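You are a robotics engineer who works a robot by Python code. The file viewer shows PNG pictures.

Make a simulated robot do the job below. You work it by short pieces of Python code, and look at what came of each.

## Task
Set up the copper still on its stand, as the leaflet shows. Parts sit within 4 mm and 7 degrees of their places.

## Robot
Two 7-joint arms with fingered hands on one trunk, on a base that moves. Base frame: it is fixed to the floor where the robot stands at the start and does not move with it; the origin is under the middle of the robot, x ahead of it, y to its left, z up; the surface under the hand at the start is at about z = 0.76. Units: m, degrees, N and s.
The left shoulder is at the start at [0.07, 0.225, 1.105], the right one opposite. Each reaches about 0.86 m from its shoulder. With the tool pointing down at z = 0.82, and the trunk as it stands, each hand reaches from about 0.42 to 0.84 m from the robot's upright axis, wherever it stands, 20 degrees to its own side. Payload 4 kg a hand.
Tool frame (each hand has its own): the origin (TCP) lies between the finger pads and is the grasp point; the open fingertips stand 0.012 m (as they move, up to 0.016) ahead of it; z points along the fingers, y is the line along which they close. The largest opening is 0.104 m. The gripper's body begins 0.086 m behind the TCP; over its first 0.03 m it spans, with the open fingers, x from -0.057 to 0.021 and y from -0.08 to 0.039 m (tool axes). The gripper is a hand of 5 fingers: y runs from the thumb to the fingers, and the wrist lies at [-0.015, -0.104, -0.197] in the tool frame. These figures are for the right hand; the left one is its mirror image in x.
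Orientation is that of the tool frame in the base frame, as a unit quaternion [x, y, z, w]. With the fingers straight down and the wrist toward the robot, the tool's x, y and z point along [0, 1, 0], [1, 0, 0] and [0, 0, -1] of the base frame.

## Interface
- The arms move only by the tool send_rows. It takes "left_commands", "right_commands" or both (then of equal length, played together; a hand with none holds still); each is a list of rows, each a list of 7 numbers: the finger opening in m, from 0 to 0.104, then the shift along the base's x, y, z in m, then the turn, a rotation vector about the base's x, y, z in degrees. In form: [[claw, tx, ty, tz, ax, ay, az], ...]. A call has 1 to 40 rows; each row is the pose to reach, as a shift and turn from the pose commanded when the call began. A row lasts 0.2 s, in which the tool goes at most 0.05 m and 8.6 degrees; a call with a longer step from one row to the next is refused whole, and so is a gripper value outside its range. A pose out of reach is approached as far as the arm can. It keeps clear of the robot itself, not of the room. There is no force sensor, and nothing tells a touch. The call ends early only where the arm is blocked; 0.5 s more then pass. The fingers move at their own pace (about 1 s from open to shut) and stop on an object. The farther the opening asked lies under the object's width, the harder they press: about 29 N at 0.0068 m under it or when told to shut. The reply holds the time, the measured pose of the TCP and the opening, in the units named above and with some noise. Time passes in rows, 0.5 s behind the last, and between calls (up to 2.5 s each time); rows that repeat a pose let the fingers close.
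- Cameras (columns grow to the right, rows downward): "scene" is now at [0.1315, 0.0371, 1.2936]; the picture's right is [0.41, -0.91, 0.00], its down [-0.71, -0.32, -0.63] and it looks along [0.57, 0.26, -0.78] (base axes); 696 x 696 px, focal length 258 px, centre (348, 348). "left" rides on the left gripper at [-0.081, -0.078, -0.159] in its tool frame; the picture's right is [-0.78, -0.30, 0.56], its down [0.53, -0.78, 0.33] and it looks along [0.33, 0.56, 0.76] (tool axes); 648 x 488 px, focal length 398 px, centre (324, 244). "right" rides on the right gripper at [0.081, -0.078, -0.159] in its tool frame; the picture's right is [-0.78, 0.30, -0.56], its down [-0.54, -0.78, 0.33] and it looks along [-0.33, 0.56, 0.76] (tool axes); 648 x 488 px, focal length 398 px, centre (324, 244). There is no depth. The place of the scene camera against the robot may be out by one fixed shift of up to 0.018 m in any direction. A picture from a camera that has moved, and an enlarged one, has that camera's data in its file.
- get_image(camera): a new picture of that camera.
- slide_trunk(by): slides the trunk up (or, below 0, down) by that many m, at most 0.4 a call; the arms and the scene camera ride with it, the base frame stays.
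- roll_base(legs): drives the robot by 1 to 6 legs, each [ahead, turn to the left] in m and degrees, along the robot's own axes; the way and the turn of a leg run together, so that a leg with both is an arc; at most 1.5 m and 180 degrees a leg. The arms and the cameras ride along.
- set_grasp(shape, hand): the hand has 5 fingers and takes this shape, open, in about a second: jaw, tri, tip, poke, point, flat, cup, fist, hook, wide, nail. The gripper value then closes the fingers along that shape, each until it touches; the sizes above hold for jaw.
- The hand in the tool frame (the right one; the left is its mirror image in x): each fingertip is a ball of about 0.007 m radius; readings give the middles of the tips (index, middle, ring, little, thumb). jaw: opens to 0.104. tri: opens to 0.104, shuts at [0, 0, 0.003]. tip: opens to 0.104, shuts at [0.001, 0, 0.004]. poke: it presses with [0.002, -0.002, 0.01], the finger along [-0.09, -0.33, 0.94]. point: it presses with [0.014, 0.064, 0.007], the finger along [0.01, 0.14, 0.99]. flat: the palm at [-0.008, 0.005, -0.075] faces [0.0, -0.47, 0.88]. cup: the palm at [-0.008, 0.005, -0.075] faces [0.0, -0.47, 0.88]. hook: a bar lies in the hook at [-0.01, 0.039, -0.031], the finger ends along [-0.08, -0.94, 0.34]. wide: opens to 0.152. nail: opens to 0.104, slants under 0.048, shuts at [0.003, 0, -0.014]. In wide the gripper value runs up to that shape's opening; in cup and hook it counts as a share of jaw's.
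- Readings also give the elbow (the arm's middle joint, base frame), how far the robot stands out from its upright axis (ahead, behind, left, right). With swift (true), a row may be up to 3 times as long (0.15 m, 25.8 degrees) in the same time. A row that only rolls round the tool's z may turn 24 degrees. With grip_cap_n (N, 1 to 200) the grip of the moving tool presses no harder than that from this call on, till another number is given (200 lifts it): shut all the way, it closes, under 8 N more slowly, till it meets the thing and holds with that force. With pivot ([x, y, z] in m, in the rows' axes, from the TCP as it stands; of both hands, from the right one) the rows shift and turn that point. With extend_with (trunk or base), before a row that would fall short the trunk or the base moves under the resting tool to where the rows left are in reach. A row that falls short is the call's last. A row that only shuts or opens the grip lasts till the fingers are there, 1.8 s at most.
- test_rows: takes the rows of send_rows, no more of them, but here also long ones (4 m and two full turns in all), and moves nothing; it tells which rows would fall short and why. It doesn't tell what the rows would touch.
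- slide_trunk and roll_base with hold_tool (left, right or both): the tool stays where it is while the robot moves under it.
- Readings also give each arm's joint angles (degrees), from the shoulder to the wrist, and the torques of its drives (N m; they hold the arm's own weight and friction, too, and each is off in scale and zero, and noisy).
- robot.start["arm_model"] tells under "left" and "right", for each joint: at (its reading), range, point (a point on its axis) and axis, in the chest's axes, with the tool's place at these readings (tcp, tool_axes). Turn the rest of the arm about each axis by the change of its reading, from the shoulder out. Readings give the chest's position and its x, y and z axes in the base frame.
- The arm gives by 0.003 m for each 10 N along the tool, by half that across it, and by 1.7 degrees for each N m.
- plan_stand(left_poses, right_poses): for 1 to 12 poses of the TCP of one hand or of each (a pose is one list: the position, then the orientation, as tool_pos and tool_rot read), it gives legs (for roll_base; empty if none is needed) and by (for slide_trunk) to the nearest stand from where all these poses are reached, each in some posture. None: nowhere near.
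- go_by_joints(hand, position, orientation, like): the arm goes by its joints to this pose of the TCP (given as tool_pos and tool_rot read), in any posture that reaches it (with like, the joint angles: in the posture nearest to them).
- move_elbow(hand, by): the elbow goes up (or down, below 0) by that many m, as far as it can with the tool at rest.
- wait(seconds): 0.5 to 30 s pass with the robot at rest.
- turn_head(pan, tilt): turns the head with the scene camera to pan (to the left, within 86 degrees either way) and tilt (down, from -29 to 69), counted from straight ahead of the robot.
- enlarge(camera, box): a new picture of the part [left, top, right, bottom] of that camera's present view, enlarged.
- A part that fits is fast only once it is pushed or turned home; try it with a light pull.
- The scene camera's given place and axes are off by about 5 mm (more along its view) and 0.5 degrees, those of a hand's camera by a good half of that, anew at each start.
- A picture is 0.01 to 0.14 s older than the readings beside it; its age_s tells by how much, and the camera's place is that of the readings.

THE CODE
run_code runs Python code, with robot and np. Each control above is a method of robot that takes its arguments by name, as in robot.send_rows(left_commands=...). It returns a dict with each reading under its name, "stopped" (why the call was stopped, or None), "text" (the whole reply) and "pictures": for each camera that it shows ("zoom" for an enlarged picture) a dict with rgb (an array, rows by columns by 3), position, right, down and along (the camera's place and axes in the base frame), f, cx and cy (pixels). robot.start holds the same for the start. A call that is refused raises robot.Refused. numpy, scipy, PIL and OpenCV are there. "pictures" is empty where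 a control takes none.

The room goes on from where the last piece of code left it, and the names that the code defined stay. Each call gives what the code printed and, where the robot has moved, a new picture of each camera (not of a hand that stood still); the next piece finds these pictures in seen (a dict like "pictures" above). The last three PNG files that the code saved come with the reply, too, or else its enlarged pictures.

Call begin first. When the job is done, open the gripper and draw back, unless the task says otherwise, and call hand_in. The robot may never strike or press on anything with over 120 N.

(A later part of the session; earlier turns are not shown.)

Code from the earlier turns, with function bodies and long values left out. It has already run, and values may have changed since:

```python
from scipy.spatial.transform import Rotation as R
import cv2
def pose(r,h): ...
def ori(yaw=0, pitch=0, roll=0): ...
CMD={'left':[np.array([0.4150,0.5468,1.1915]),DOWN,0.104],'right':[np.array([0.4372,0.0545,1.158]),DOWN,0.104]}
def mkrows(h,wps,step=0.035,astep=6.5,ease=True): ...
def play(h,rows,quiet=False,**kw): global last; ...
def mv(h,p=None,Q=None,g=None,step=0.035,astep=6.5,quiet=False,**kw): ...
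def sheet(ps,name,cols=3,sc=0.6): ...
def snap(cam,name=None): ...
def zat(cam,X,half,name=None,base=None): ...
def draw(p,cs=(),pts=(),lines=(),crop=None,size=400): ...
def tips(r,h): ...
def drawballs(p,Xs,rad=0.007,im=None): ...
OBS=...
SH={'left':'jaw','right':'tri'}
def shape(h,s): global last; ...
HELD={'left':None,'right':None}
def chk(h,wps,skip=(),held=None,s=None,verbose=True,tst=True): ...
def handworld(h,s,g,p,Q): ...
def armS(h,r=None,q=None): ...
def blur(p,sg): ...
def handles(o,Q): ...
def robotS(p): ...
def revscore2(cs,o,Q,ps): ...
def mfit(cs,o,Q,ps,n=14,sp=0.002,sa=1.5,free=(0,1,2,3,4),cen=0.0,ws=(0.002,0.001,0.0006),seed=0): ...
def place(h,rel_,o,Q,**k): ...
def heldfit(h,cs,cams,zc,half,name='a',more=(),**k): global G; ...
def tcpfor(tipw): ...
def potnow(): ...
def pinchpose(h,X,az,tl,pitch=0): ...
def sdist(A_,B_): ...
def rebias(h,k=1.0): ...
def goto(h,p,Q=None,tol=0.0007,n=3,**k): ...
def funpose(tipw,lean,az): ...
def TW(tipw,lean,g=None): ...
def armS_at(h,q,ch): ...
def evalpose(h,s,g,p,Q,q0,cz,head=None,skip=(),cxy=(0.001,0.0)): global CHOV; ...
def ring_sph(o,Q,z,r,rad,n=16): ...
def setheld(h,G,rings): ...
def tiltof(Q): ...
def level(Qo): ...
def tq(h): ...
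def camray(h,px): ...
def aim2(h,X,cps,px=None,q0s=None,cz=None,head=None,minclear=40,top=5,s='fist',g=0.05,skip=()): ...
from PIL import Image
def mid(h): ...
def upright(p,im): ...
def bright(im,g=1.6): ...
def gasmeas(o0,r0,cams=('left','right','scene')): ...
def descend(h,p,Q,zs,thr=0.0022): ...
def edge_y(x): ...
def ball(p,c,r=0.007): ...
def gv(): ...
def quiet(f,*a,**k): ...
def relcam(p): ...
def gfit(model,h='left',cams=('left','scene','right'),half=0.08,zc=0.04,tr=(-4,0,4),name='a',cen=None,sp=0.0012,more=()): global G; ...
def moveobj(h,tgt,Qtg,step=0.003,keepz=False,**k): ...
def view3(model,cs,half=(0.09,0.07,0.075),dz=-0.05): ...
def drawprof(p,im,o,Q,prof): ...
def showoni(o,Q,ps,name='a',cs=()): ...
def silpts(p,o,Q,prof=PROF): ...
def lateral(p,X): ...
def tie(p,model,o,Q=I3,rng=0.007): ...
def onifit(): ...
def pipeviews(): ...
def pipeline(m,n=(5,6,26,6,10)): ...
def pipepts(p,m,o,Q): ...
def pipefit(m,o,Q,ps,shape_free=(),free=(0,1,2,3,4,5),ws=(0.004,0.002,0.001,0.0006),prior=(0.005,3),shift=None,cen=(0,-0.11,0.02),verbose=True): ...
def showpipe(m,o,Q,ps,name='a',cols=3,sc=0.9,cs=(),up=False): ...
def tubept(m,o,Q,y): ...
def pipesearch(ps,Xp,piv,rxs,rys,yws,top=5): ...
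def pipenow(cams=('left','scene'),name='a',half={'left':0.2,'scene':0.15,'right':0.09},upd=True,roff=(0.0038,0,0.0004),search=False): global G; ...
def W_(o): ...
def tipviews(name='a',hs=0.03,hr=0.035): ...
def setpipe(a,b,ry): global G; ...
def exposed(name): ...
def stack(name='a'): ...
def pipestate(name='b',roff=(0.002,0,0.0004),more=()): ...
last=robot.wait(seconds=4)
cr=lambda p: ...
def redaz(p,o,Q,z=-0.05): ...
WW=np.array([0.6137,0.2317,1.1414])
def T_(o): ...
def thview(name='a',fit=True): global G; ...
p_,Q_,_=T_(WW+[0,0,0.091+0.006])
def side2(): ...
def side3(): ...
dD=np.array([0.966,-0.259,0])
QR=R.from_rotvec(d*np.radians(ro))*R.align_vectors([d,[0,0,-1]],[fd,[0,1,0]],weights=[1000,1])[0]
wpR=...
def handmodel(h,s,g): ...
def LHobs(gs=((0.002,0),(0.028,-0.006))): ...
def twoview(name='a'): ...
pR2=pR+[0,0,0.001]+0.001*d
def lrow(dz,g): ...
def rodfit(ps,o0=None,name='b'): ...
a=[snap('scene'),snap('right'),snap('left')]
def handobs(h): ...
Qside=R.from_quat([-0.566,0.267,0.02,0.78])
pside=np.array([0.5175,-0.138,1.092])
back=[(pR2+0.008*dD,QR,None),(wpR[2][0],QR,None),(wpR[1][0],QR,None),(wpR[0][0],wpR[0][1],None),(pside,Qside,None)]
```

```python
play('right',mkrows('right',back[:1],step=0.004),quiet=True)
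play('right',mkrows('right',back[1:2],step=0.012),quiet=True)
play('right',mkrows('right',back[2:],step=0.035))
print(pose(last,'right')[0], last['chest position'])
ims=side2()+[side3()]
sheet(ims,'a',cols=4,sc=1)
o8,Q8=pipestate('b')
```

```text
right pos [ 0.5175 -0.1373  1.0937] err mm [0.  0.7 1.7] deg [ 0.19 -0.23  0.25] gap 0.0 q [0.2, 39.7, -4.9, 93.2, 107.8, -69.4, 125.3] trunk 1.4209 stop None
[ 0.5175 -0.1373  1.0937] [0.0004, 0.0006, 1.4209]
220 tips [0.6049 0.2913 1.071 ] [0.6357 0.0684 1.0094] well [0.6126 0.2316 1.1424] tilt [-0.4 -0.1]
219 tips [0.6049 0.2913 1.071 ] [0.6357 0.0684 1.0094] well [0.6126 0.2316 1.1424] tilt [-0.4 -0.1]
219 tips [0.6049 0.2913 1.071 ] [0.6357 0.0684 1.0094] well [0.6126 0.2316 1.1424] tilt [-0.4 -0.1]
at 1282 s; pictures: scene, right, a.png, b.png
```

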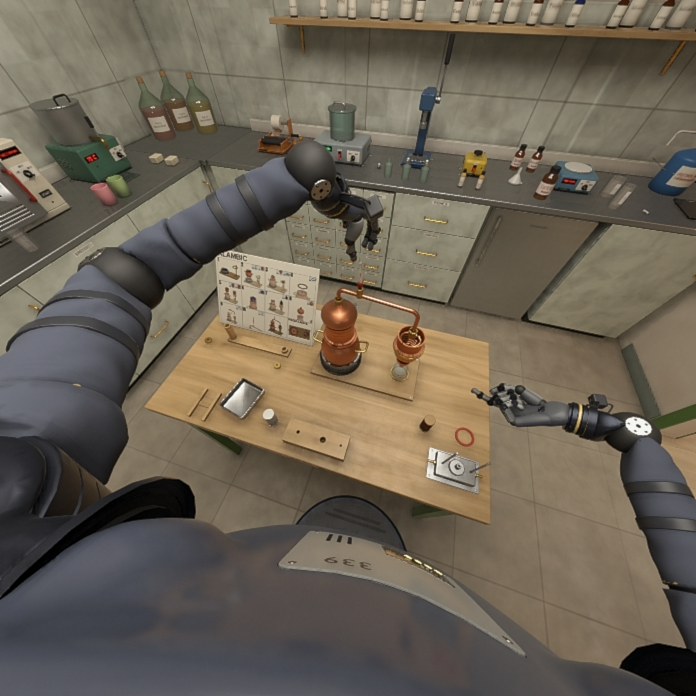

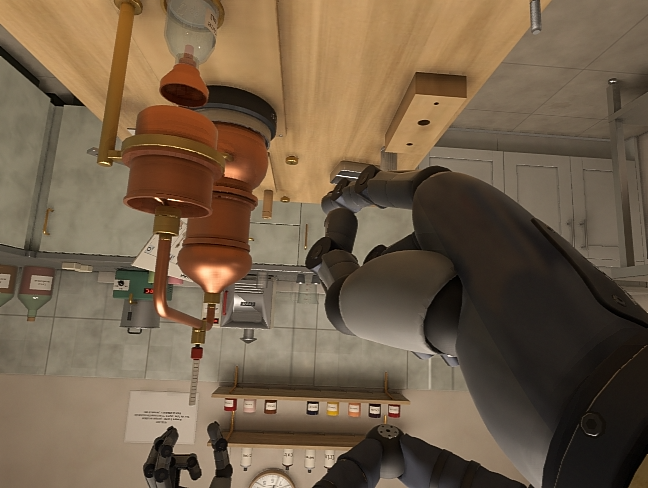

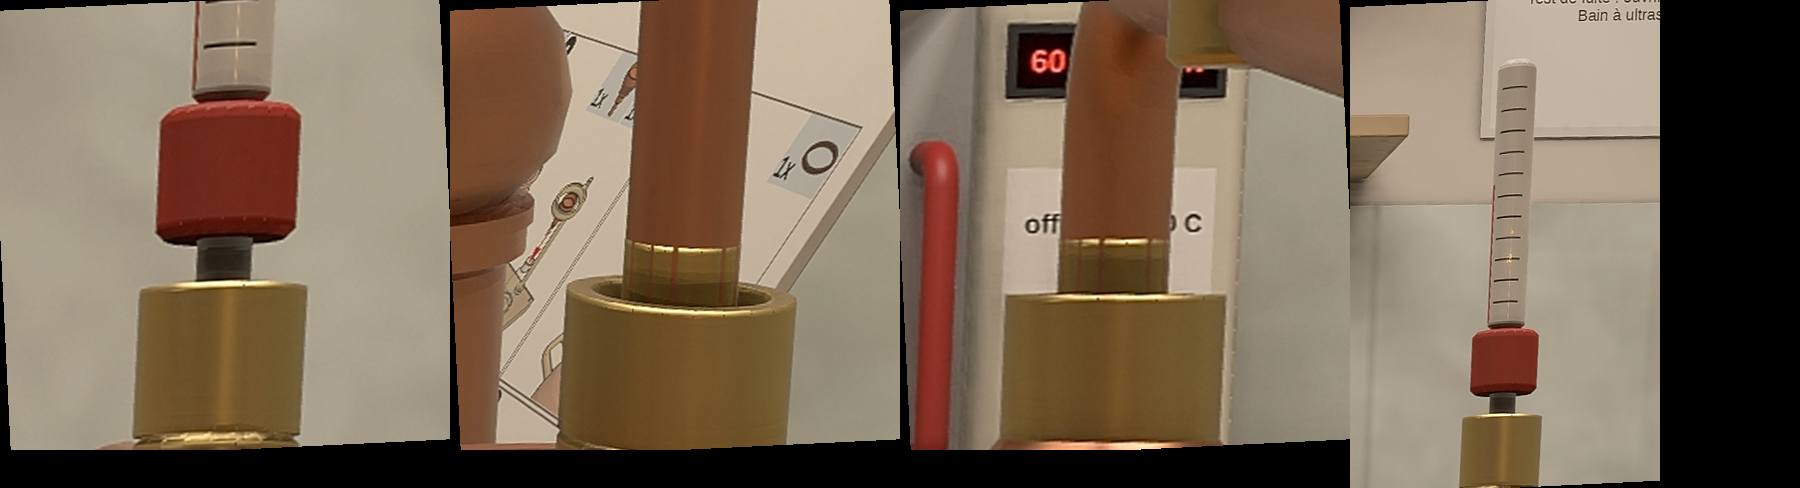

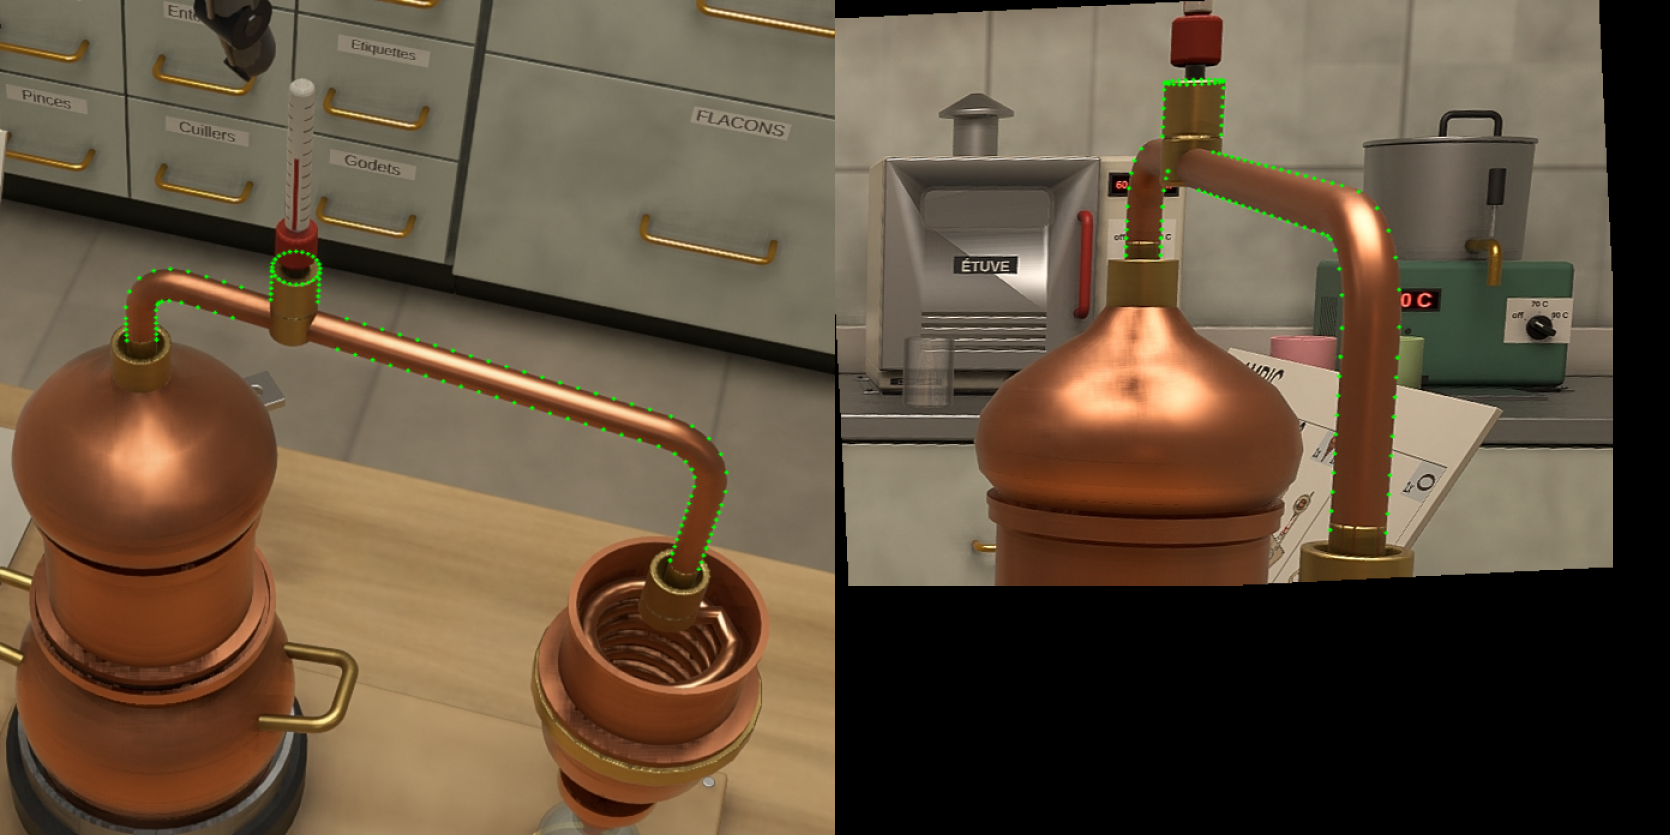

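```python
OBS.pop('LH',None)
print(robot.start['arm_model']['left'] if False else [ (j.get('range')) for j in robot.start['arm_model']['left']['joints']] if 'joints' in robot.start['arm_model']['left'] else robot.start['arm_model']['left'].keys())
p,Q,g=CMD['left']
mv('left',p+[0,0,0.015],Q)
shape('left','poke'); print(last['text'])
print(Q_.as_matrix())
```

```text
dict_keys(['at', 'range', 'point', 'axis', 'slides', 'tcp', 'tool_axes'])
left pos [0.6083 0.2331 1.2716] err mm [-0.6 -0.8 -1.5] deg [ 0.23 -0.12 -0.02] gap 0.0333 q [75.3, 37.7, -62.1, 94.8, 58.3, -72.6, 27.5] trunk 1.4209 stop None
clock: 1284.3
left_tool_pos: [0.6083, 0.2332, 1.2721]
left_tool_rot: [0.791, 0.609, 0.041, 0.024]
left_finger_gap: 0.0002
left_shape: poke
left_fingertips: [[-0.0026, 0.0076, 0.0042], [0.0095, -0.0026, -0.0444], [0.0255, -0.0074, -0.051], [0.0389, -0.009, -0.057], [-0.0121, 0.0011, -0.0377]]
left_joint angles: [75.3, 37.7, -62.0, 94.9, 58.3, -72.6, 27.5]
left_joint torques: [16.55, 1.72, 9.12, 1.26, -0.42, 0.78, -0.01]
left_elbow: [0.269, 0.4577, 1.3602]
right_tool_pos: [0.5173, -0.1372, 1.0938]
right_tool_rot: [-0.566, 0.265, 0.021, 0.781]
right_finger_gap: 0.0
right_shape: point
right_fingertips: [[0.0142, 0.0619, 0.0], [-0.0097, -0.0069, -0.0566], [-0.0246, -0.0103, -0.0634], [-0.0371, -0.0101, -0.0672], [0.0168, 0.0303, -0.0277]]
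right_joint angles: [0.2, 39.7, -4.9, 93.3, 107.8, -69.4, 125.4]
right_joint torques: [8.29, 7.61, 4.78, 4.06, 0.98, 0.12, 0.06]
right_elbow: [0.16, -0.4161, 1.1633]
trunk travel left (down, up): [-0.915, 0.025]
robot x, y, heading: [0.0004, 0.0016, 9.1]
stands out: [0.683, 0.27, 0.492, 0.504]
chest position: [0.0002, 0.0006, 1.4209]
chest axes: [[0.9874, 0.1585, -0.0001], [-0.1585, 0.9874, 0.0], [0.0001, 0.0, 1.0]]
head pan, tilt: [15.1, 55.1]
[[ 0.2538  0.9629  0.0921]
 [ 0.9668 -0.2556  0.0081]
 [ 0.0313  0.0869 -0.9957]]
at 1284 s; pictures: scene, left
```

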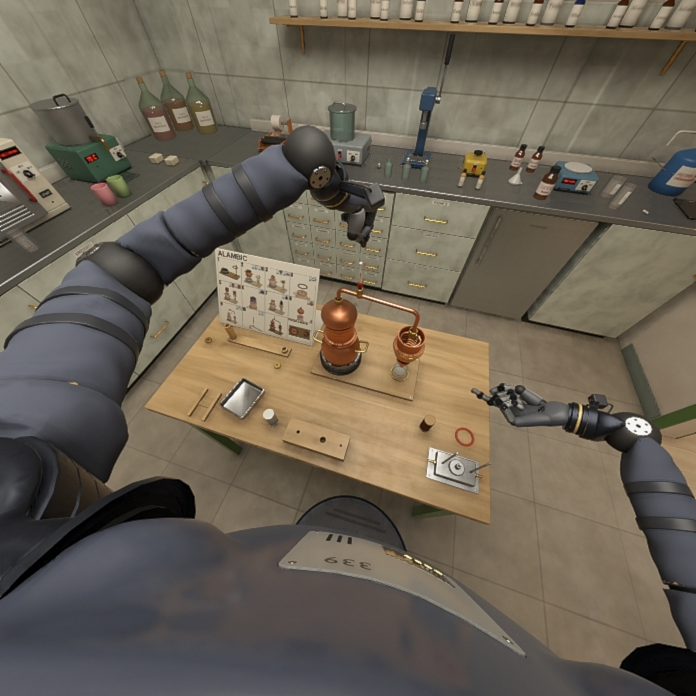

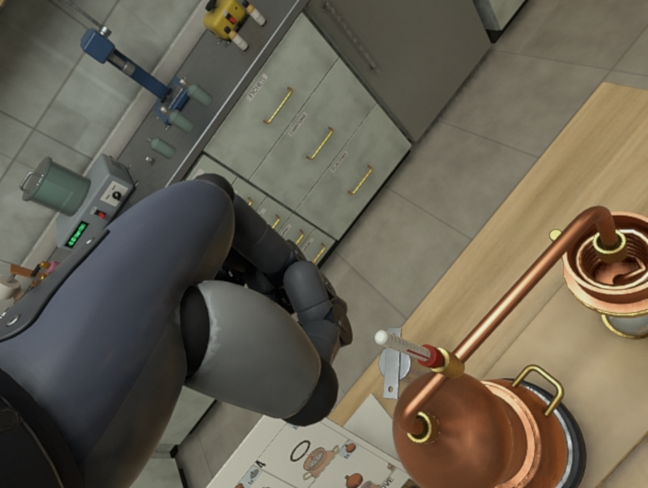

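```python
print(robot.start['arm_model']['left']['range'])
Qpk=ori(-15,17,0); print(Qpk.apply([0.09,-0.33,0.94]))
TOPX=np.array([0.6135,0.2320,1.2225])
ft=np.array(last['left_fingertips'][0])
def pkpos(dz,off=(0,0)): return TOPX+[off[0],off[1],0.007+dz]-Qpk.apply(ft)
chk('left',[(pkpos(0.03),Qpk,None),(pkpos(0.012),Qpk,None),(pkpos(-0.008),Qpk,None)],skip=('therm',))
mv('left',pkpos(0.03),Qpk); goto('left',pkpos(0.014),Qpk,step=0.006)
print(last['left_fingertips'])
def pokeview(name='a',half=0.04,dzc=0.0):
    c=TOPX+[0,0,dzc]
    ps=[zat('scene',c,half),zat('right',c,half),zat('left',c,half)]
    t=tips(last,'left')[[0]]; ims=[]
    for p in ps:
        im=drawballs(p,t,0.007,bright(p['rgb'],1.3)); ims.append(upright(p,im) if p['cam']=='right' else im)
    ims[0]=cv2.resize(ims[0][130:566,130:566],(640,640),interpolation=cv2.INTER_CUBIC)
    sheet(ims,name,cols=3,sc=1); print('Ltip',t[0].round(4),'tq',tq('left')); return ps
ps=pokeview('a')
```

```text
[[-66.0, 170.0], [-23.0, 147.0], [-147.0, 147.0], [2.0, 144.0], [-164.0, 164.0], [-115.0, 115.0], [-172.0, 172.0]]
[-0.0161  0.0975 -0.9954]
[0.606 0.237 1.261] hand [(111, 'pipe'), (170, 'onion'), (248, 'basket')] arm [(274, 'pipe')] held [] ik 0.0 [ 67  44 -60 103  50 -59  33]
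[0.606 0.237 1.243] hand [(93, 'pipe'), (153, 'onion'), (230, 'basket')] arm [(258, 'pipe')] held [] ik 0.0 [ 65  44 -61 103  48 -58  33]
[0.606 0.237 1.223] hand [(73, 'pipe'), (134, 'onion'), (211, 'basket')] arm [(242, 'pipe')] held [] ik 0.0 [ 63  44 -61 103  46 -56  34]
every row is in reach
left pos [0.6053 0.2362 1.26  ] err mm [-0.7 -0.5 -1.3] deg [0.03 0.18 0.13] gap 0.0002 q [68.1, 44.4, -60.8, 103.7, 50.1, -59.5, 33.3] trunk 1.419 stop None
left pos [0.6061 0.236  1.2462] err mm [ 0.1 -0.7  0.9] deg [0.03 0.18 0.13] gap 0.0002 q [66.4, 44.4, -61.1, 103.6, 48.6, -58.2, 33.6] trunk 1.419 stop None
[[-0.0018, 0.0012, 0.0028], [0.0087, -0.0032, -0.0467], [0.0249, -0.0074, -0.0547], [0.0367, -0.0077, -0.0614], [-0.0063, -0.0034, -0.0411]]
Ltip [0.6075 0.2338 1.2439] tq [14.94  2.71  9.23  1.43 -0.49  0.95  0.03]
at 1289 s; pictures: scene, left, a.png
```

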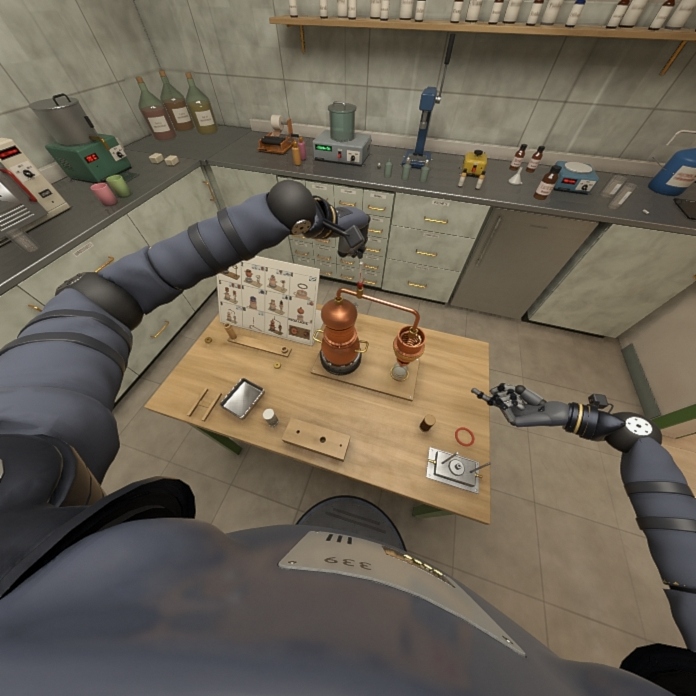

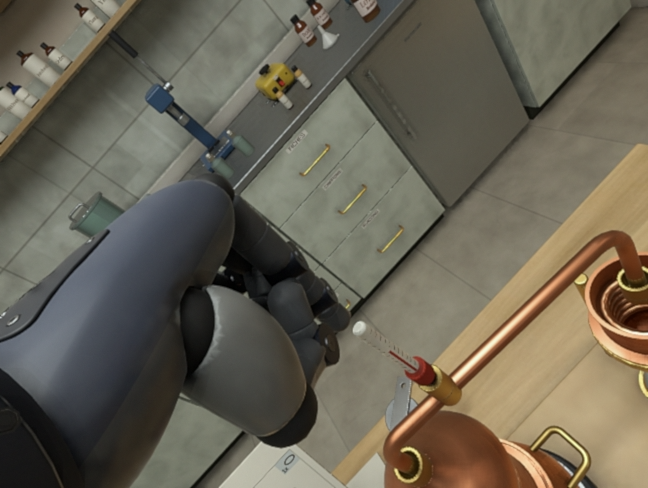

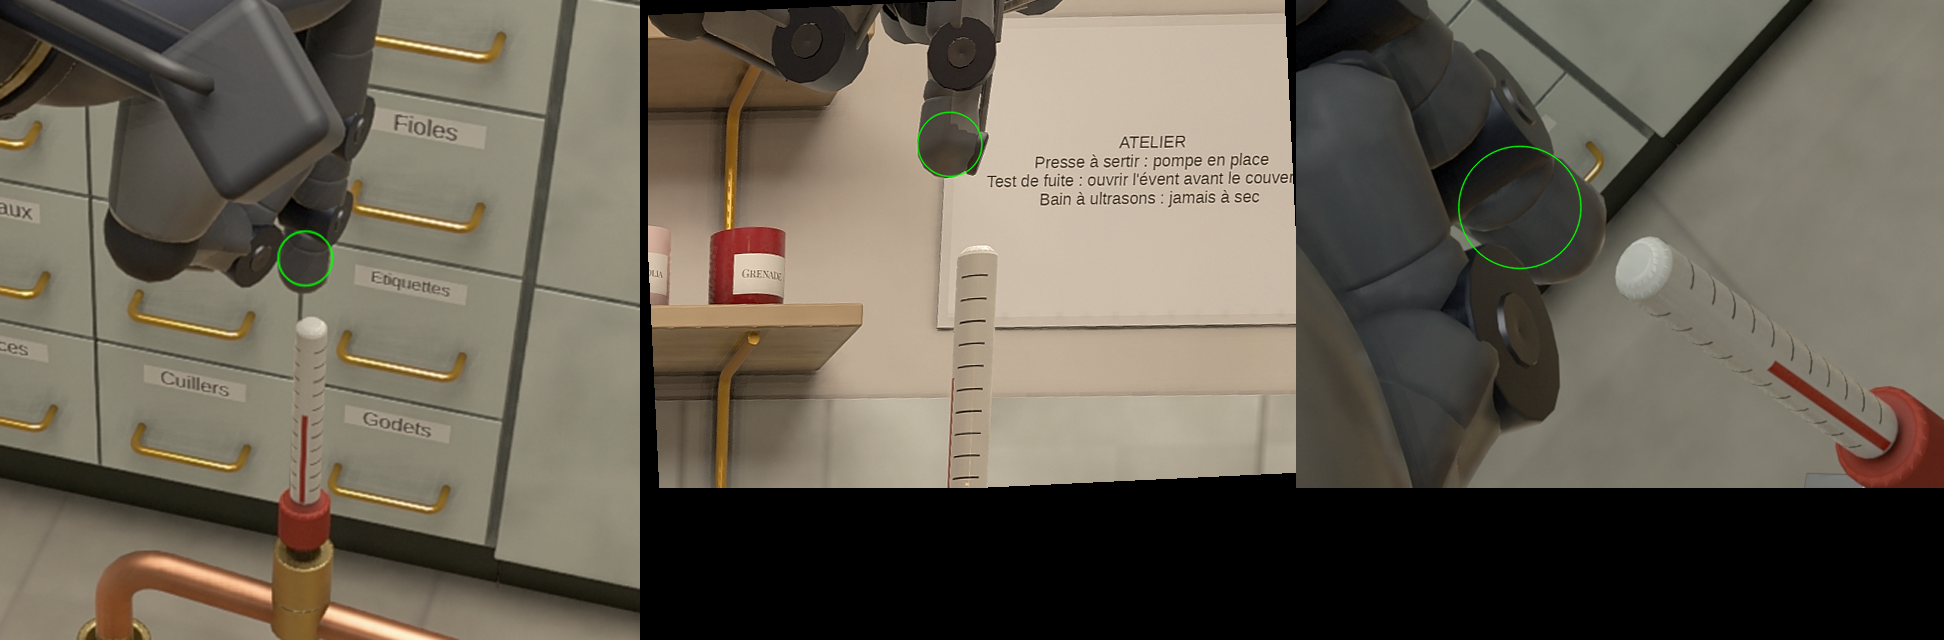

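```python
ft=np.array(last['left_fingertips'][0])
TOPX=np.array([0.6143,0.2320,1.2225])
mv('left',pkpos(0.014),Qpk,step=0.004,quiet=True); goto('left',pkpos(0.005),Qpk,step=0.003)
print(last['left_fingertips'][0])
ps=pokeview('a',0.035)
```

```text
left pos [0.612  0.2347 1.2362] err mm [-0.9  0.5 -0.6] deg [0.03 0.18 0.13] gap 0.0002 q [65.7, 43.3, -61.4, 101.8, 47.7, -57.1, 33.1] trunk 1.419 stop None
[-0.0018, 0.0012, 0.0028]
Ltip [0.6134 0.2325 1.2339] tq [14.86  3.47  9.51  1.82 -0.37  1.17 -0.03]
at 1293 s; pictures: scene, left, a.png
```

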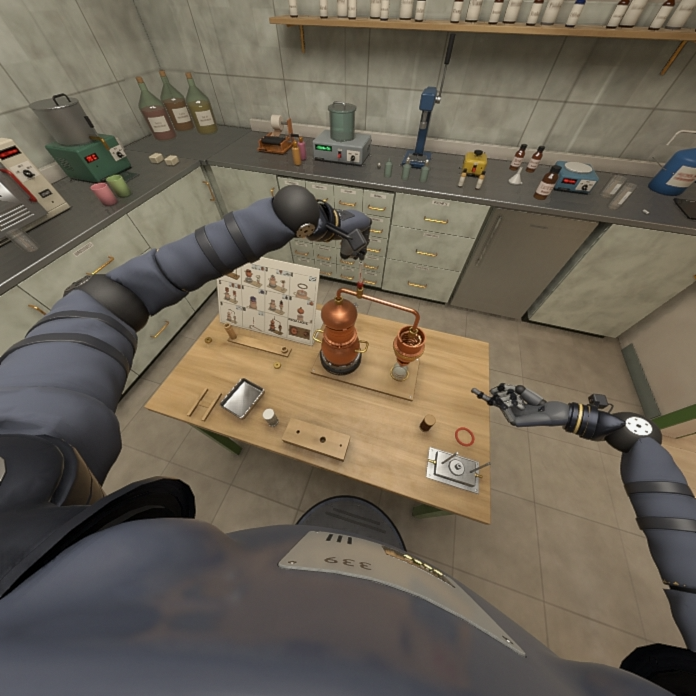

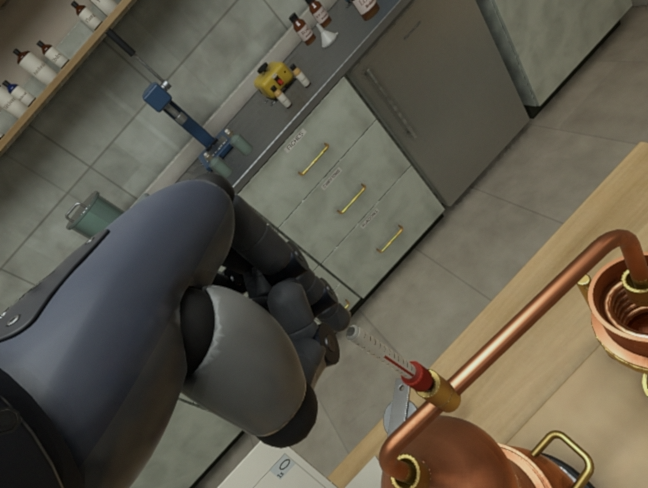

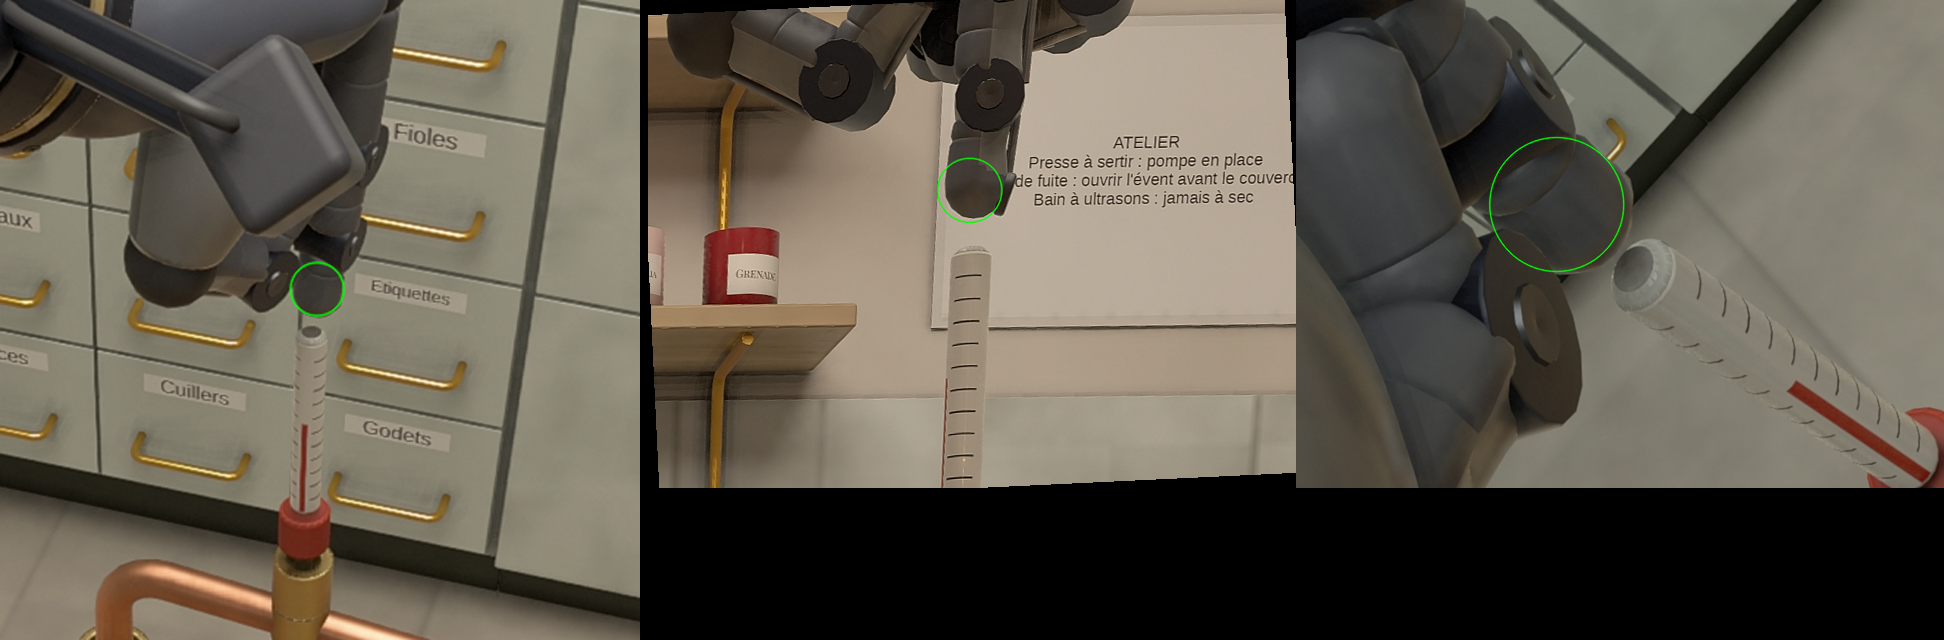

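```python
base_=CMD['left'][0].copy()+[0,0.0011,-0.005]
def prow(dz,off=(0,0)): return (base_+[off[0],off[1],dz],Qpk,0.104)
def pressview():
    p=zat('right',WW+[0,0,0.045],0.085); a=upright(p,bright(p['rgb'],1.3))[:,230:420]
    p2=zat('right',WW+[0,0,0.005],0.05); b=upright(p2,bright(draw(p2,[],crop=(WW+[0.001,0,0.008],0.025),size=488),1.2))[:,110:390]
    s=zat('scene',WW+[0,0,0.045],0.05); c=cv2.resize(bright(s['rgb'],1.3)[130:566,270:430],(179,488))
    return np.concatenate([a,b,c],1)
ims=[]
for dz in (0.002,0.0,-0.0015):
    play('left',[prow(dz)]*2,quiet=True); e=pose(last,'left')[0]-prow(dz)[0]
    print(dz,'err',(e*1000).round(1),'tq',tq('left'),last['left_fingertips'][0]); ims.append(pressview())
sheet(ims,'a',cols=3,sc=1)
```

```text
0.002 err [0.4 0.9 0.6] tq [14.99  2.71  9.13  1.99 -0.49  1.09  0.03] [-0.0018, 0.0012, 0.0028]
0.0 err [-0.4 -1.   0.5] tq [14.95  3.74  9.31  1.97 -0.49  0.99  0.04] [-0.0018, 0.0012, 0.0028]
-0.0015 err [-1.   1.2  0.6] tq [14.98  2.93  9.2   1.7  -0.44  1.1  -0.01] [-0.0018, 0.0012, 0.0028]
at 1295 s; pictures: scene, left, a.png
```

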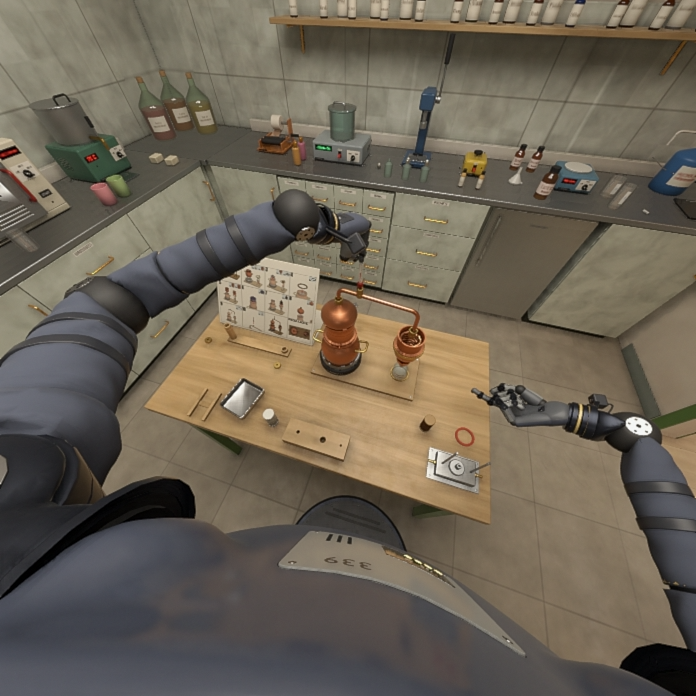

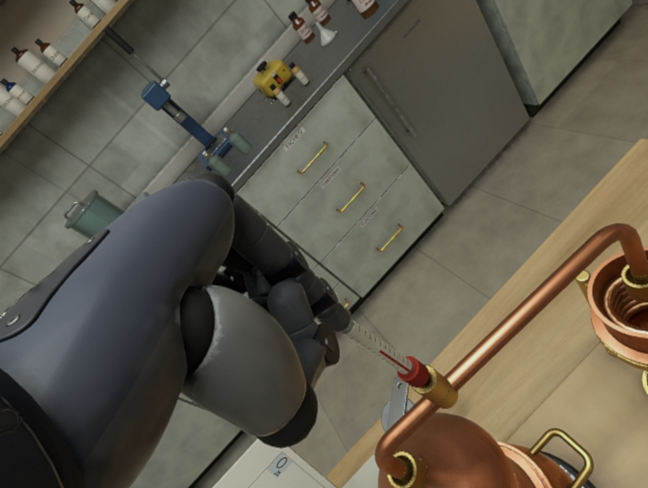

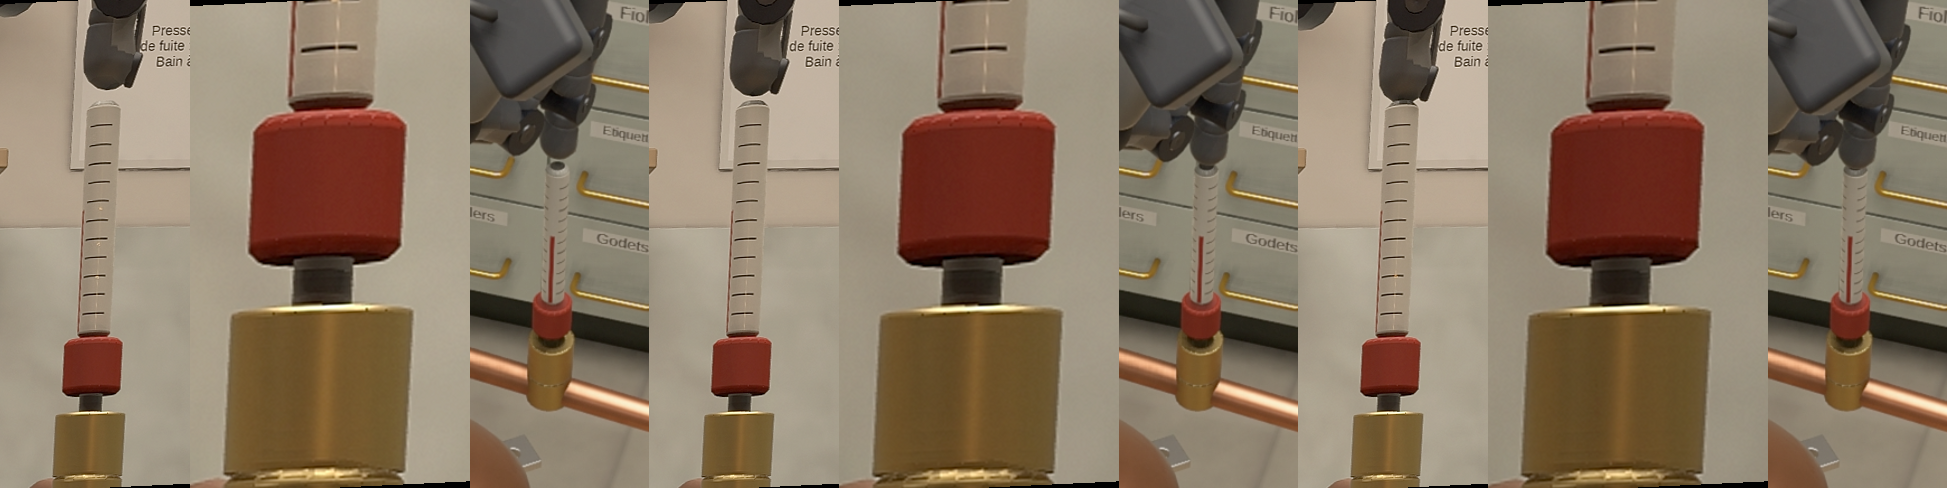

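```python
def press(dzs,name='a',off=(0,0),lim=8.0):
    ims=[]
    for dz in dzs:
        play('left',[prow(dz,off)]*2,quiet=True); e=pose(last,'left')[0]-prow(dz,off)[0]
        print(dz,'err',(e*1000).round(1),'tq',tq('left'),last['left_fingertips'][0]); ims.append(pressview())
        if tq('left')[0]<15-lim: print('limit'); break
    sheet(ims,name,cols=3,sc=1)
press((-0.003,-0.0045,-0.006))
```

```text
-0.003 err [ 0.5  0.1 -0.1] tq [14.73  2.6   8.82  1.67 -0.38  0.93  0.01] [-0.0018, 0.0012, 0.0028]
-0.0045 err [-1.4  0.1  1.8] tq [13.71  3.81  7.7   1.5  -0.28  0.53 -0.02] [-0.0029, -0.0023, 0.0015]
-0.006 err [-1.2  0.9  3. ] tq [12.96  2.88  7.07  1.07 -0.17  0.39 -0.07] [-0.0016, 0.0025, 0.0039]
at 1298 s; pictures: scene, a.png
```

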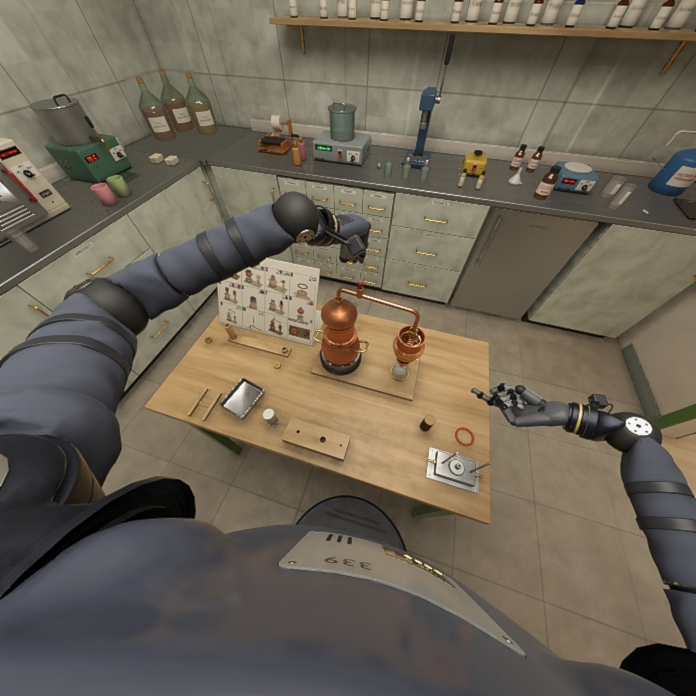

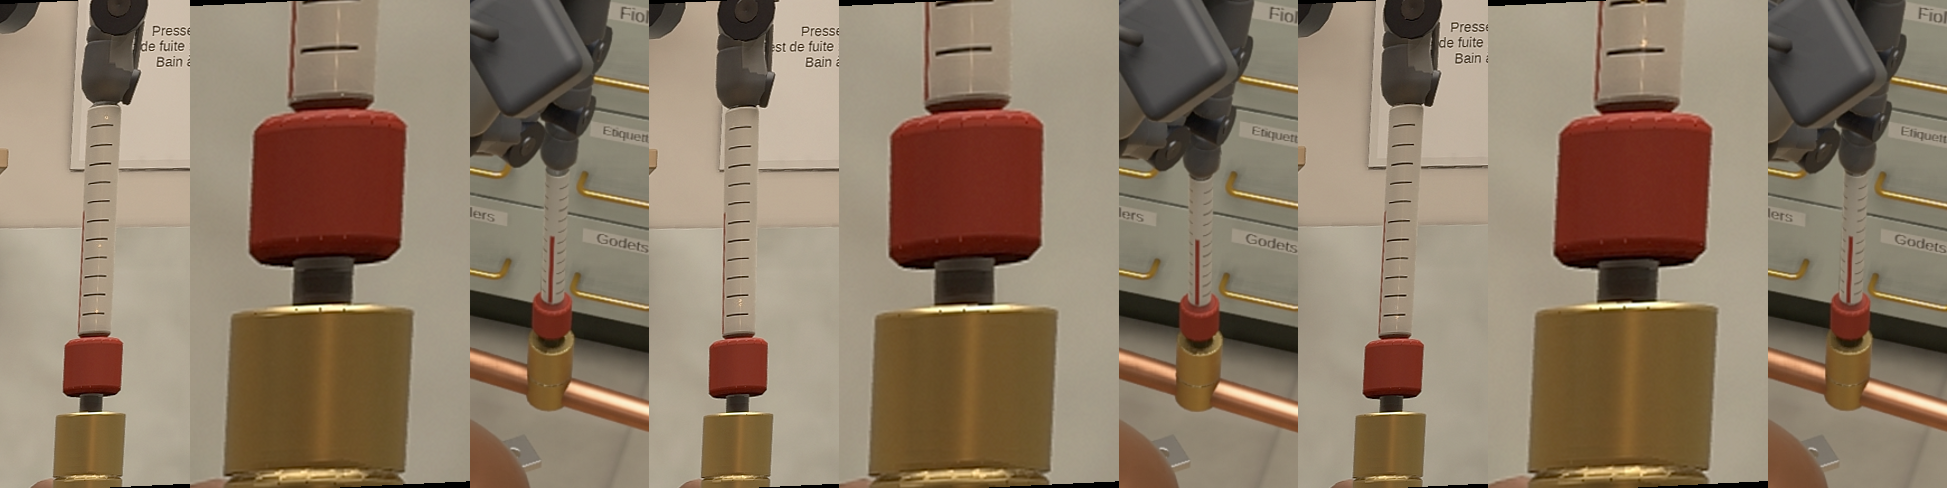

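```python
press((-0.0075,-0.009,-0.0105))
```

```text
-0.0075 err [-0.4 -0.5  3.8] tq [11.6   2.87  5.91  1.35 -0.2   0.   -0.01] [-0.0016, 0.0025, 0.0039]
-0.009 err [-1.2 -0.1  4.3] tq [11.53  3.9   5.84  1.12 -0.11 -0.09 -0.06] [-0.0016, -0.0013, 0.0039]
-0.0105 err [-0.8 -0.9  4.7] tq [11.95  2.93  6.29  1.11 -0.22  0.18 -0.05] [-0.0015, 0.001, 0.0026]
at 1299 s; pictures: scene, left, a.png
```

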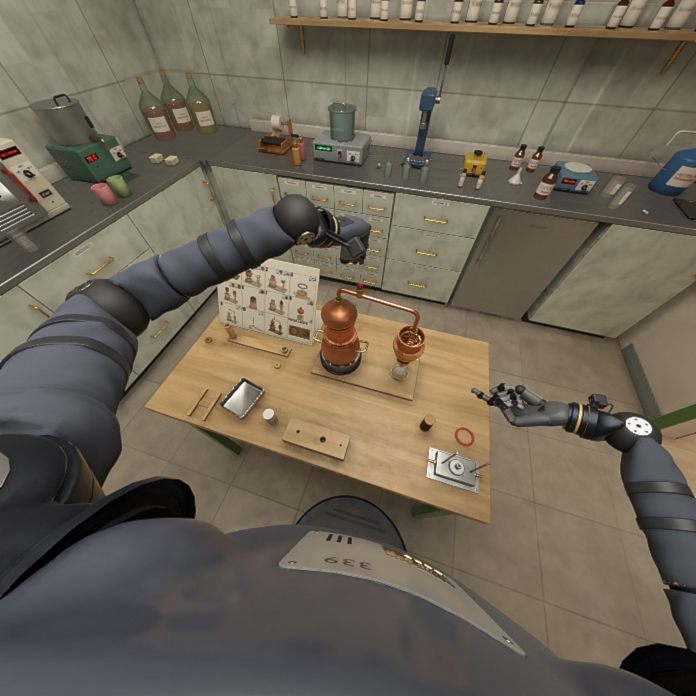

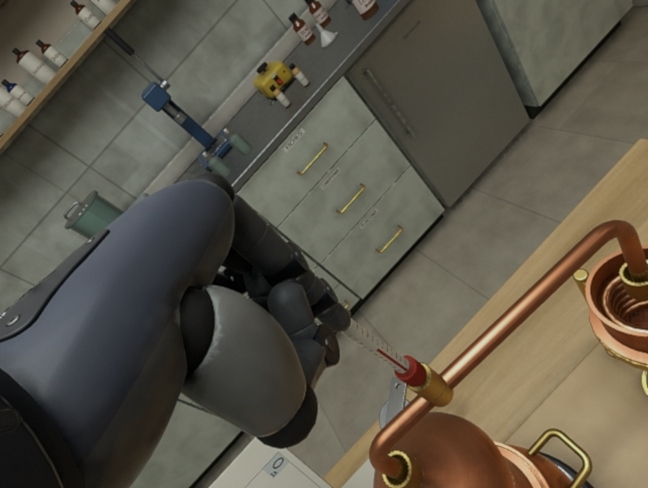

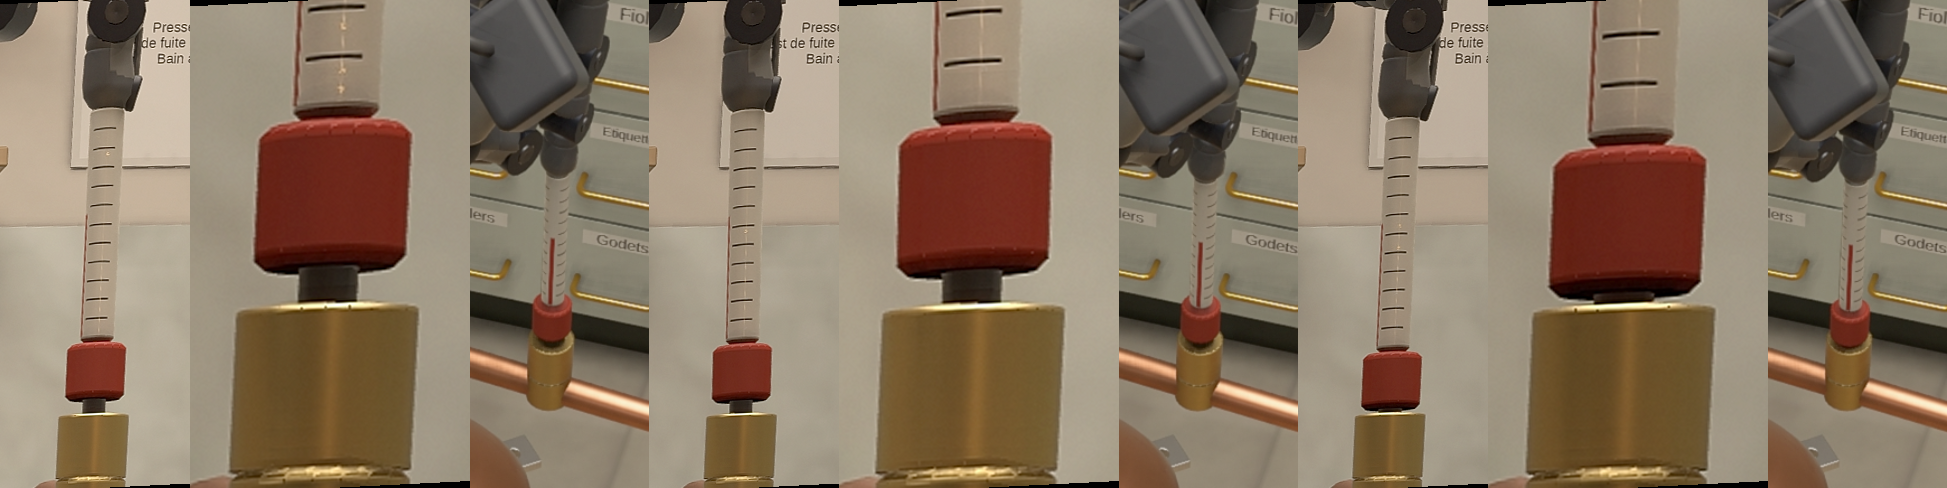

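```python
press((-0.012,-0.0135,-0.015),lim=6.0)
```

```text
-0.012 err [-1.5 -0.   4.5] tq [12.24  3.15  6.05  1.09 -0.12 -0.06 -0.06] [-0.0027, -0.0023, 0.0022]
-0.0135 err [-1.2 -0.   5.8] tq [11.46  3.26  4.95  0.73 -0.04 -0.54 -0.04] [-0.0024, -0.0004, 0.0028]
-0.015 err [-1.2  0.3  7.2] tq [10.03  4.51  4.52  0.68  0.01 -0.55 -0.11] [-0.0024, -0.0004, 0.0028]
at 1301 s; pictures: scene, a.png
```

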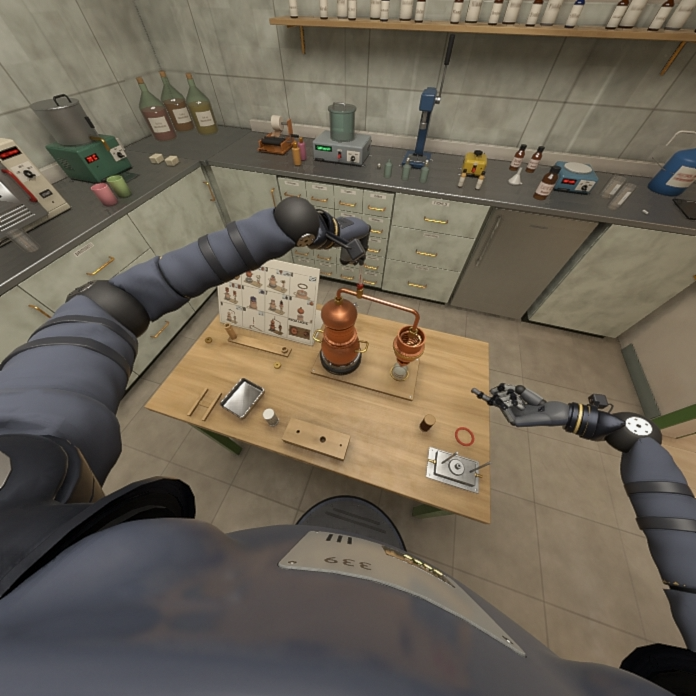

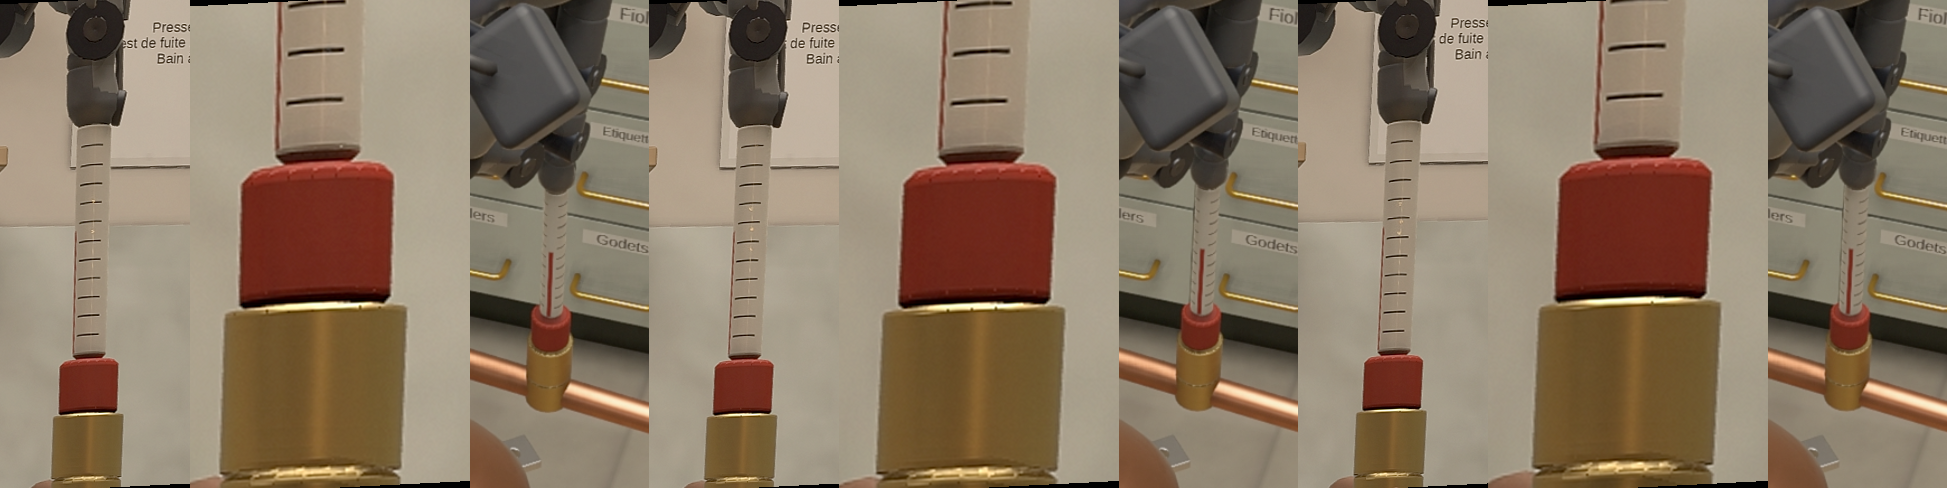

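```python
u1=side2()
play('left',[prow(dz) for dz in (-0.0135,-0.012,-0.0105,-0.009,-0.0075,-0.006,-0.004,-0.001,0.004,0.012,0.022,0.034,0.045)])
u2=side2()
sheet(u1+u2,'a',cols=3,sc=1)
Image.fromarray(pressview()).save('c.png')
o8,Q8=pipestate('b')
```

```text
left pos [0.6126 0.2355 1.2764] err mm [-0.3  0.2 -0.4] deg [-0.07 -0.06  0.03] gap 0.0002 q [70.0, 43.3, -60.3, 102.0, 51.7, -60.4, 32.1] trunk 1.4196 stop None
184 tips [0.6064 0.2915 1.0715] [0.6369 0.0683 1.0108] well [0.6111 0.2317 1.1431] tilt [-2.3 -0.1]
181 tips [0.6065 0.2915 1.0716] [0.6371 0.0684 1.011 ] well [0.6107 0.2317 1.1432] tilt [-2.6 -0.1]
181 tips [0.6064 0.2916 1.0715] [0.6366 0.0684 1.0108] well [0.6113 0.2318 1.1431] tilt [-2.1 -0. ]
at 1304 s; pictures: scene, left, a.png, c.png, b.png
```

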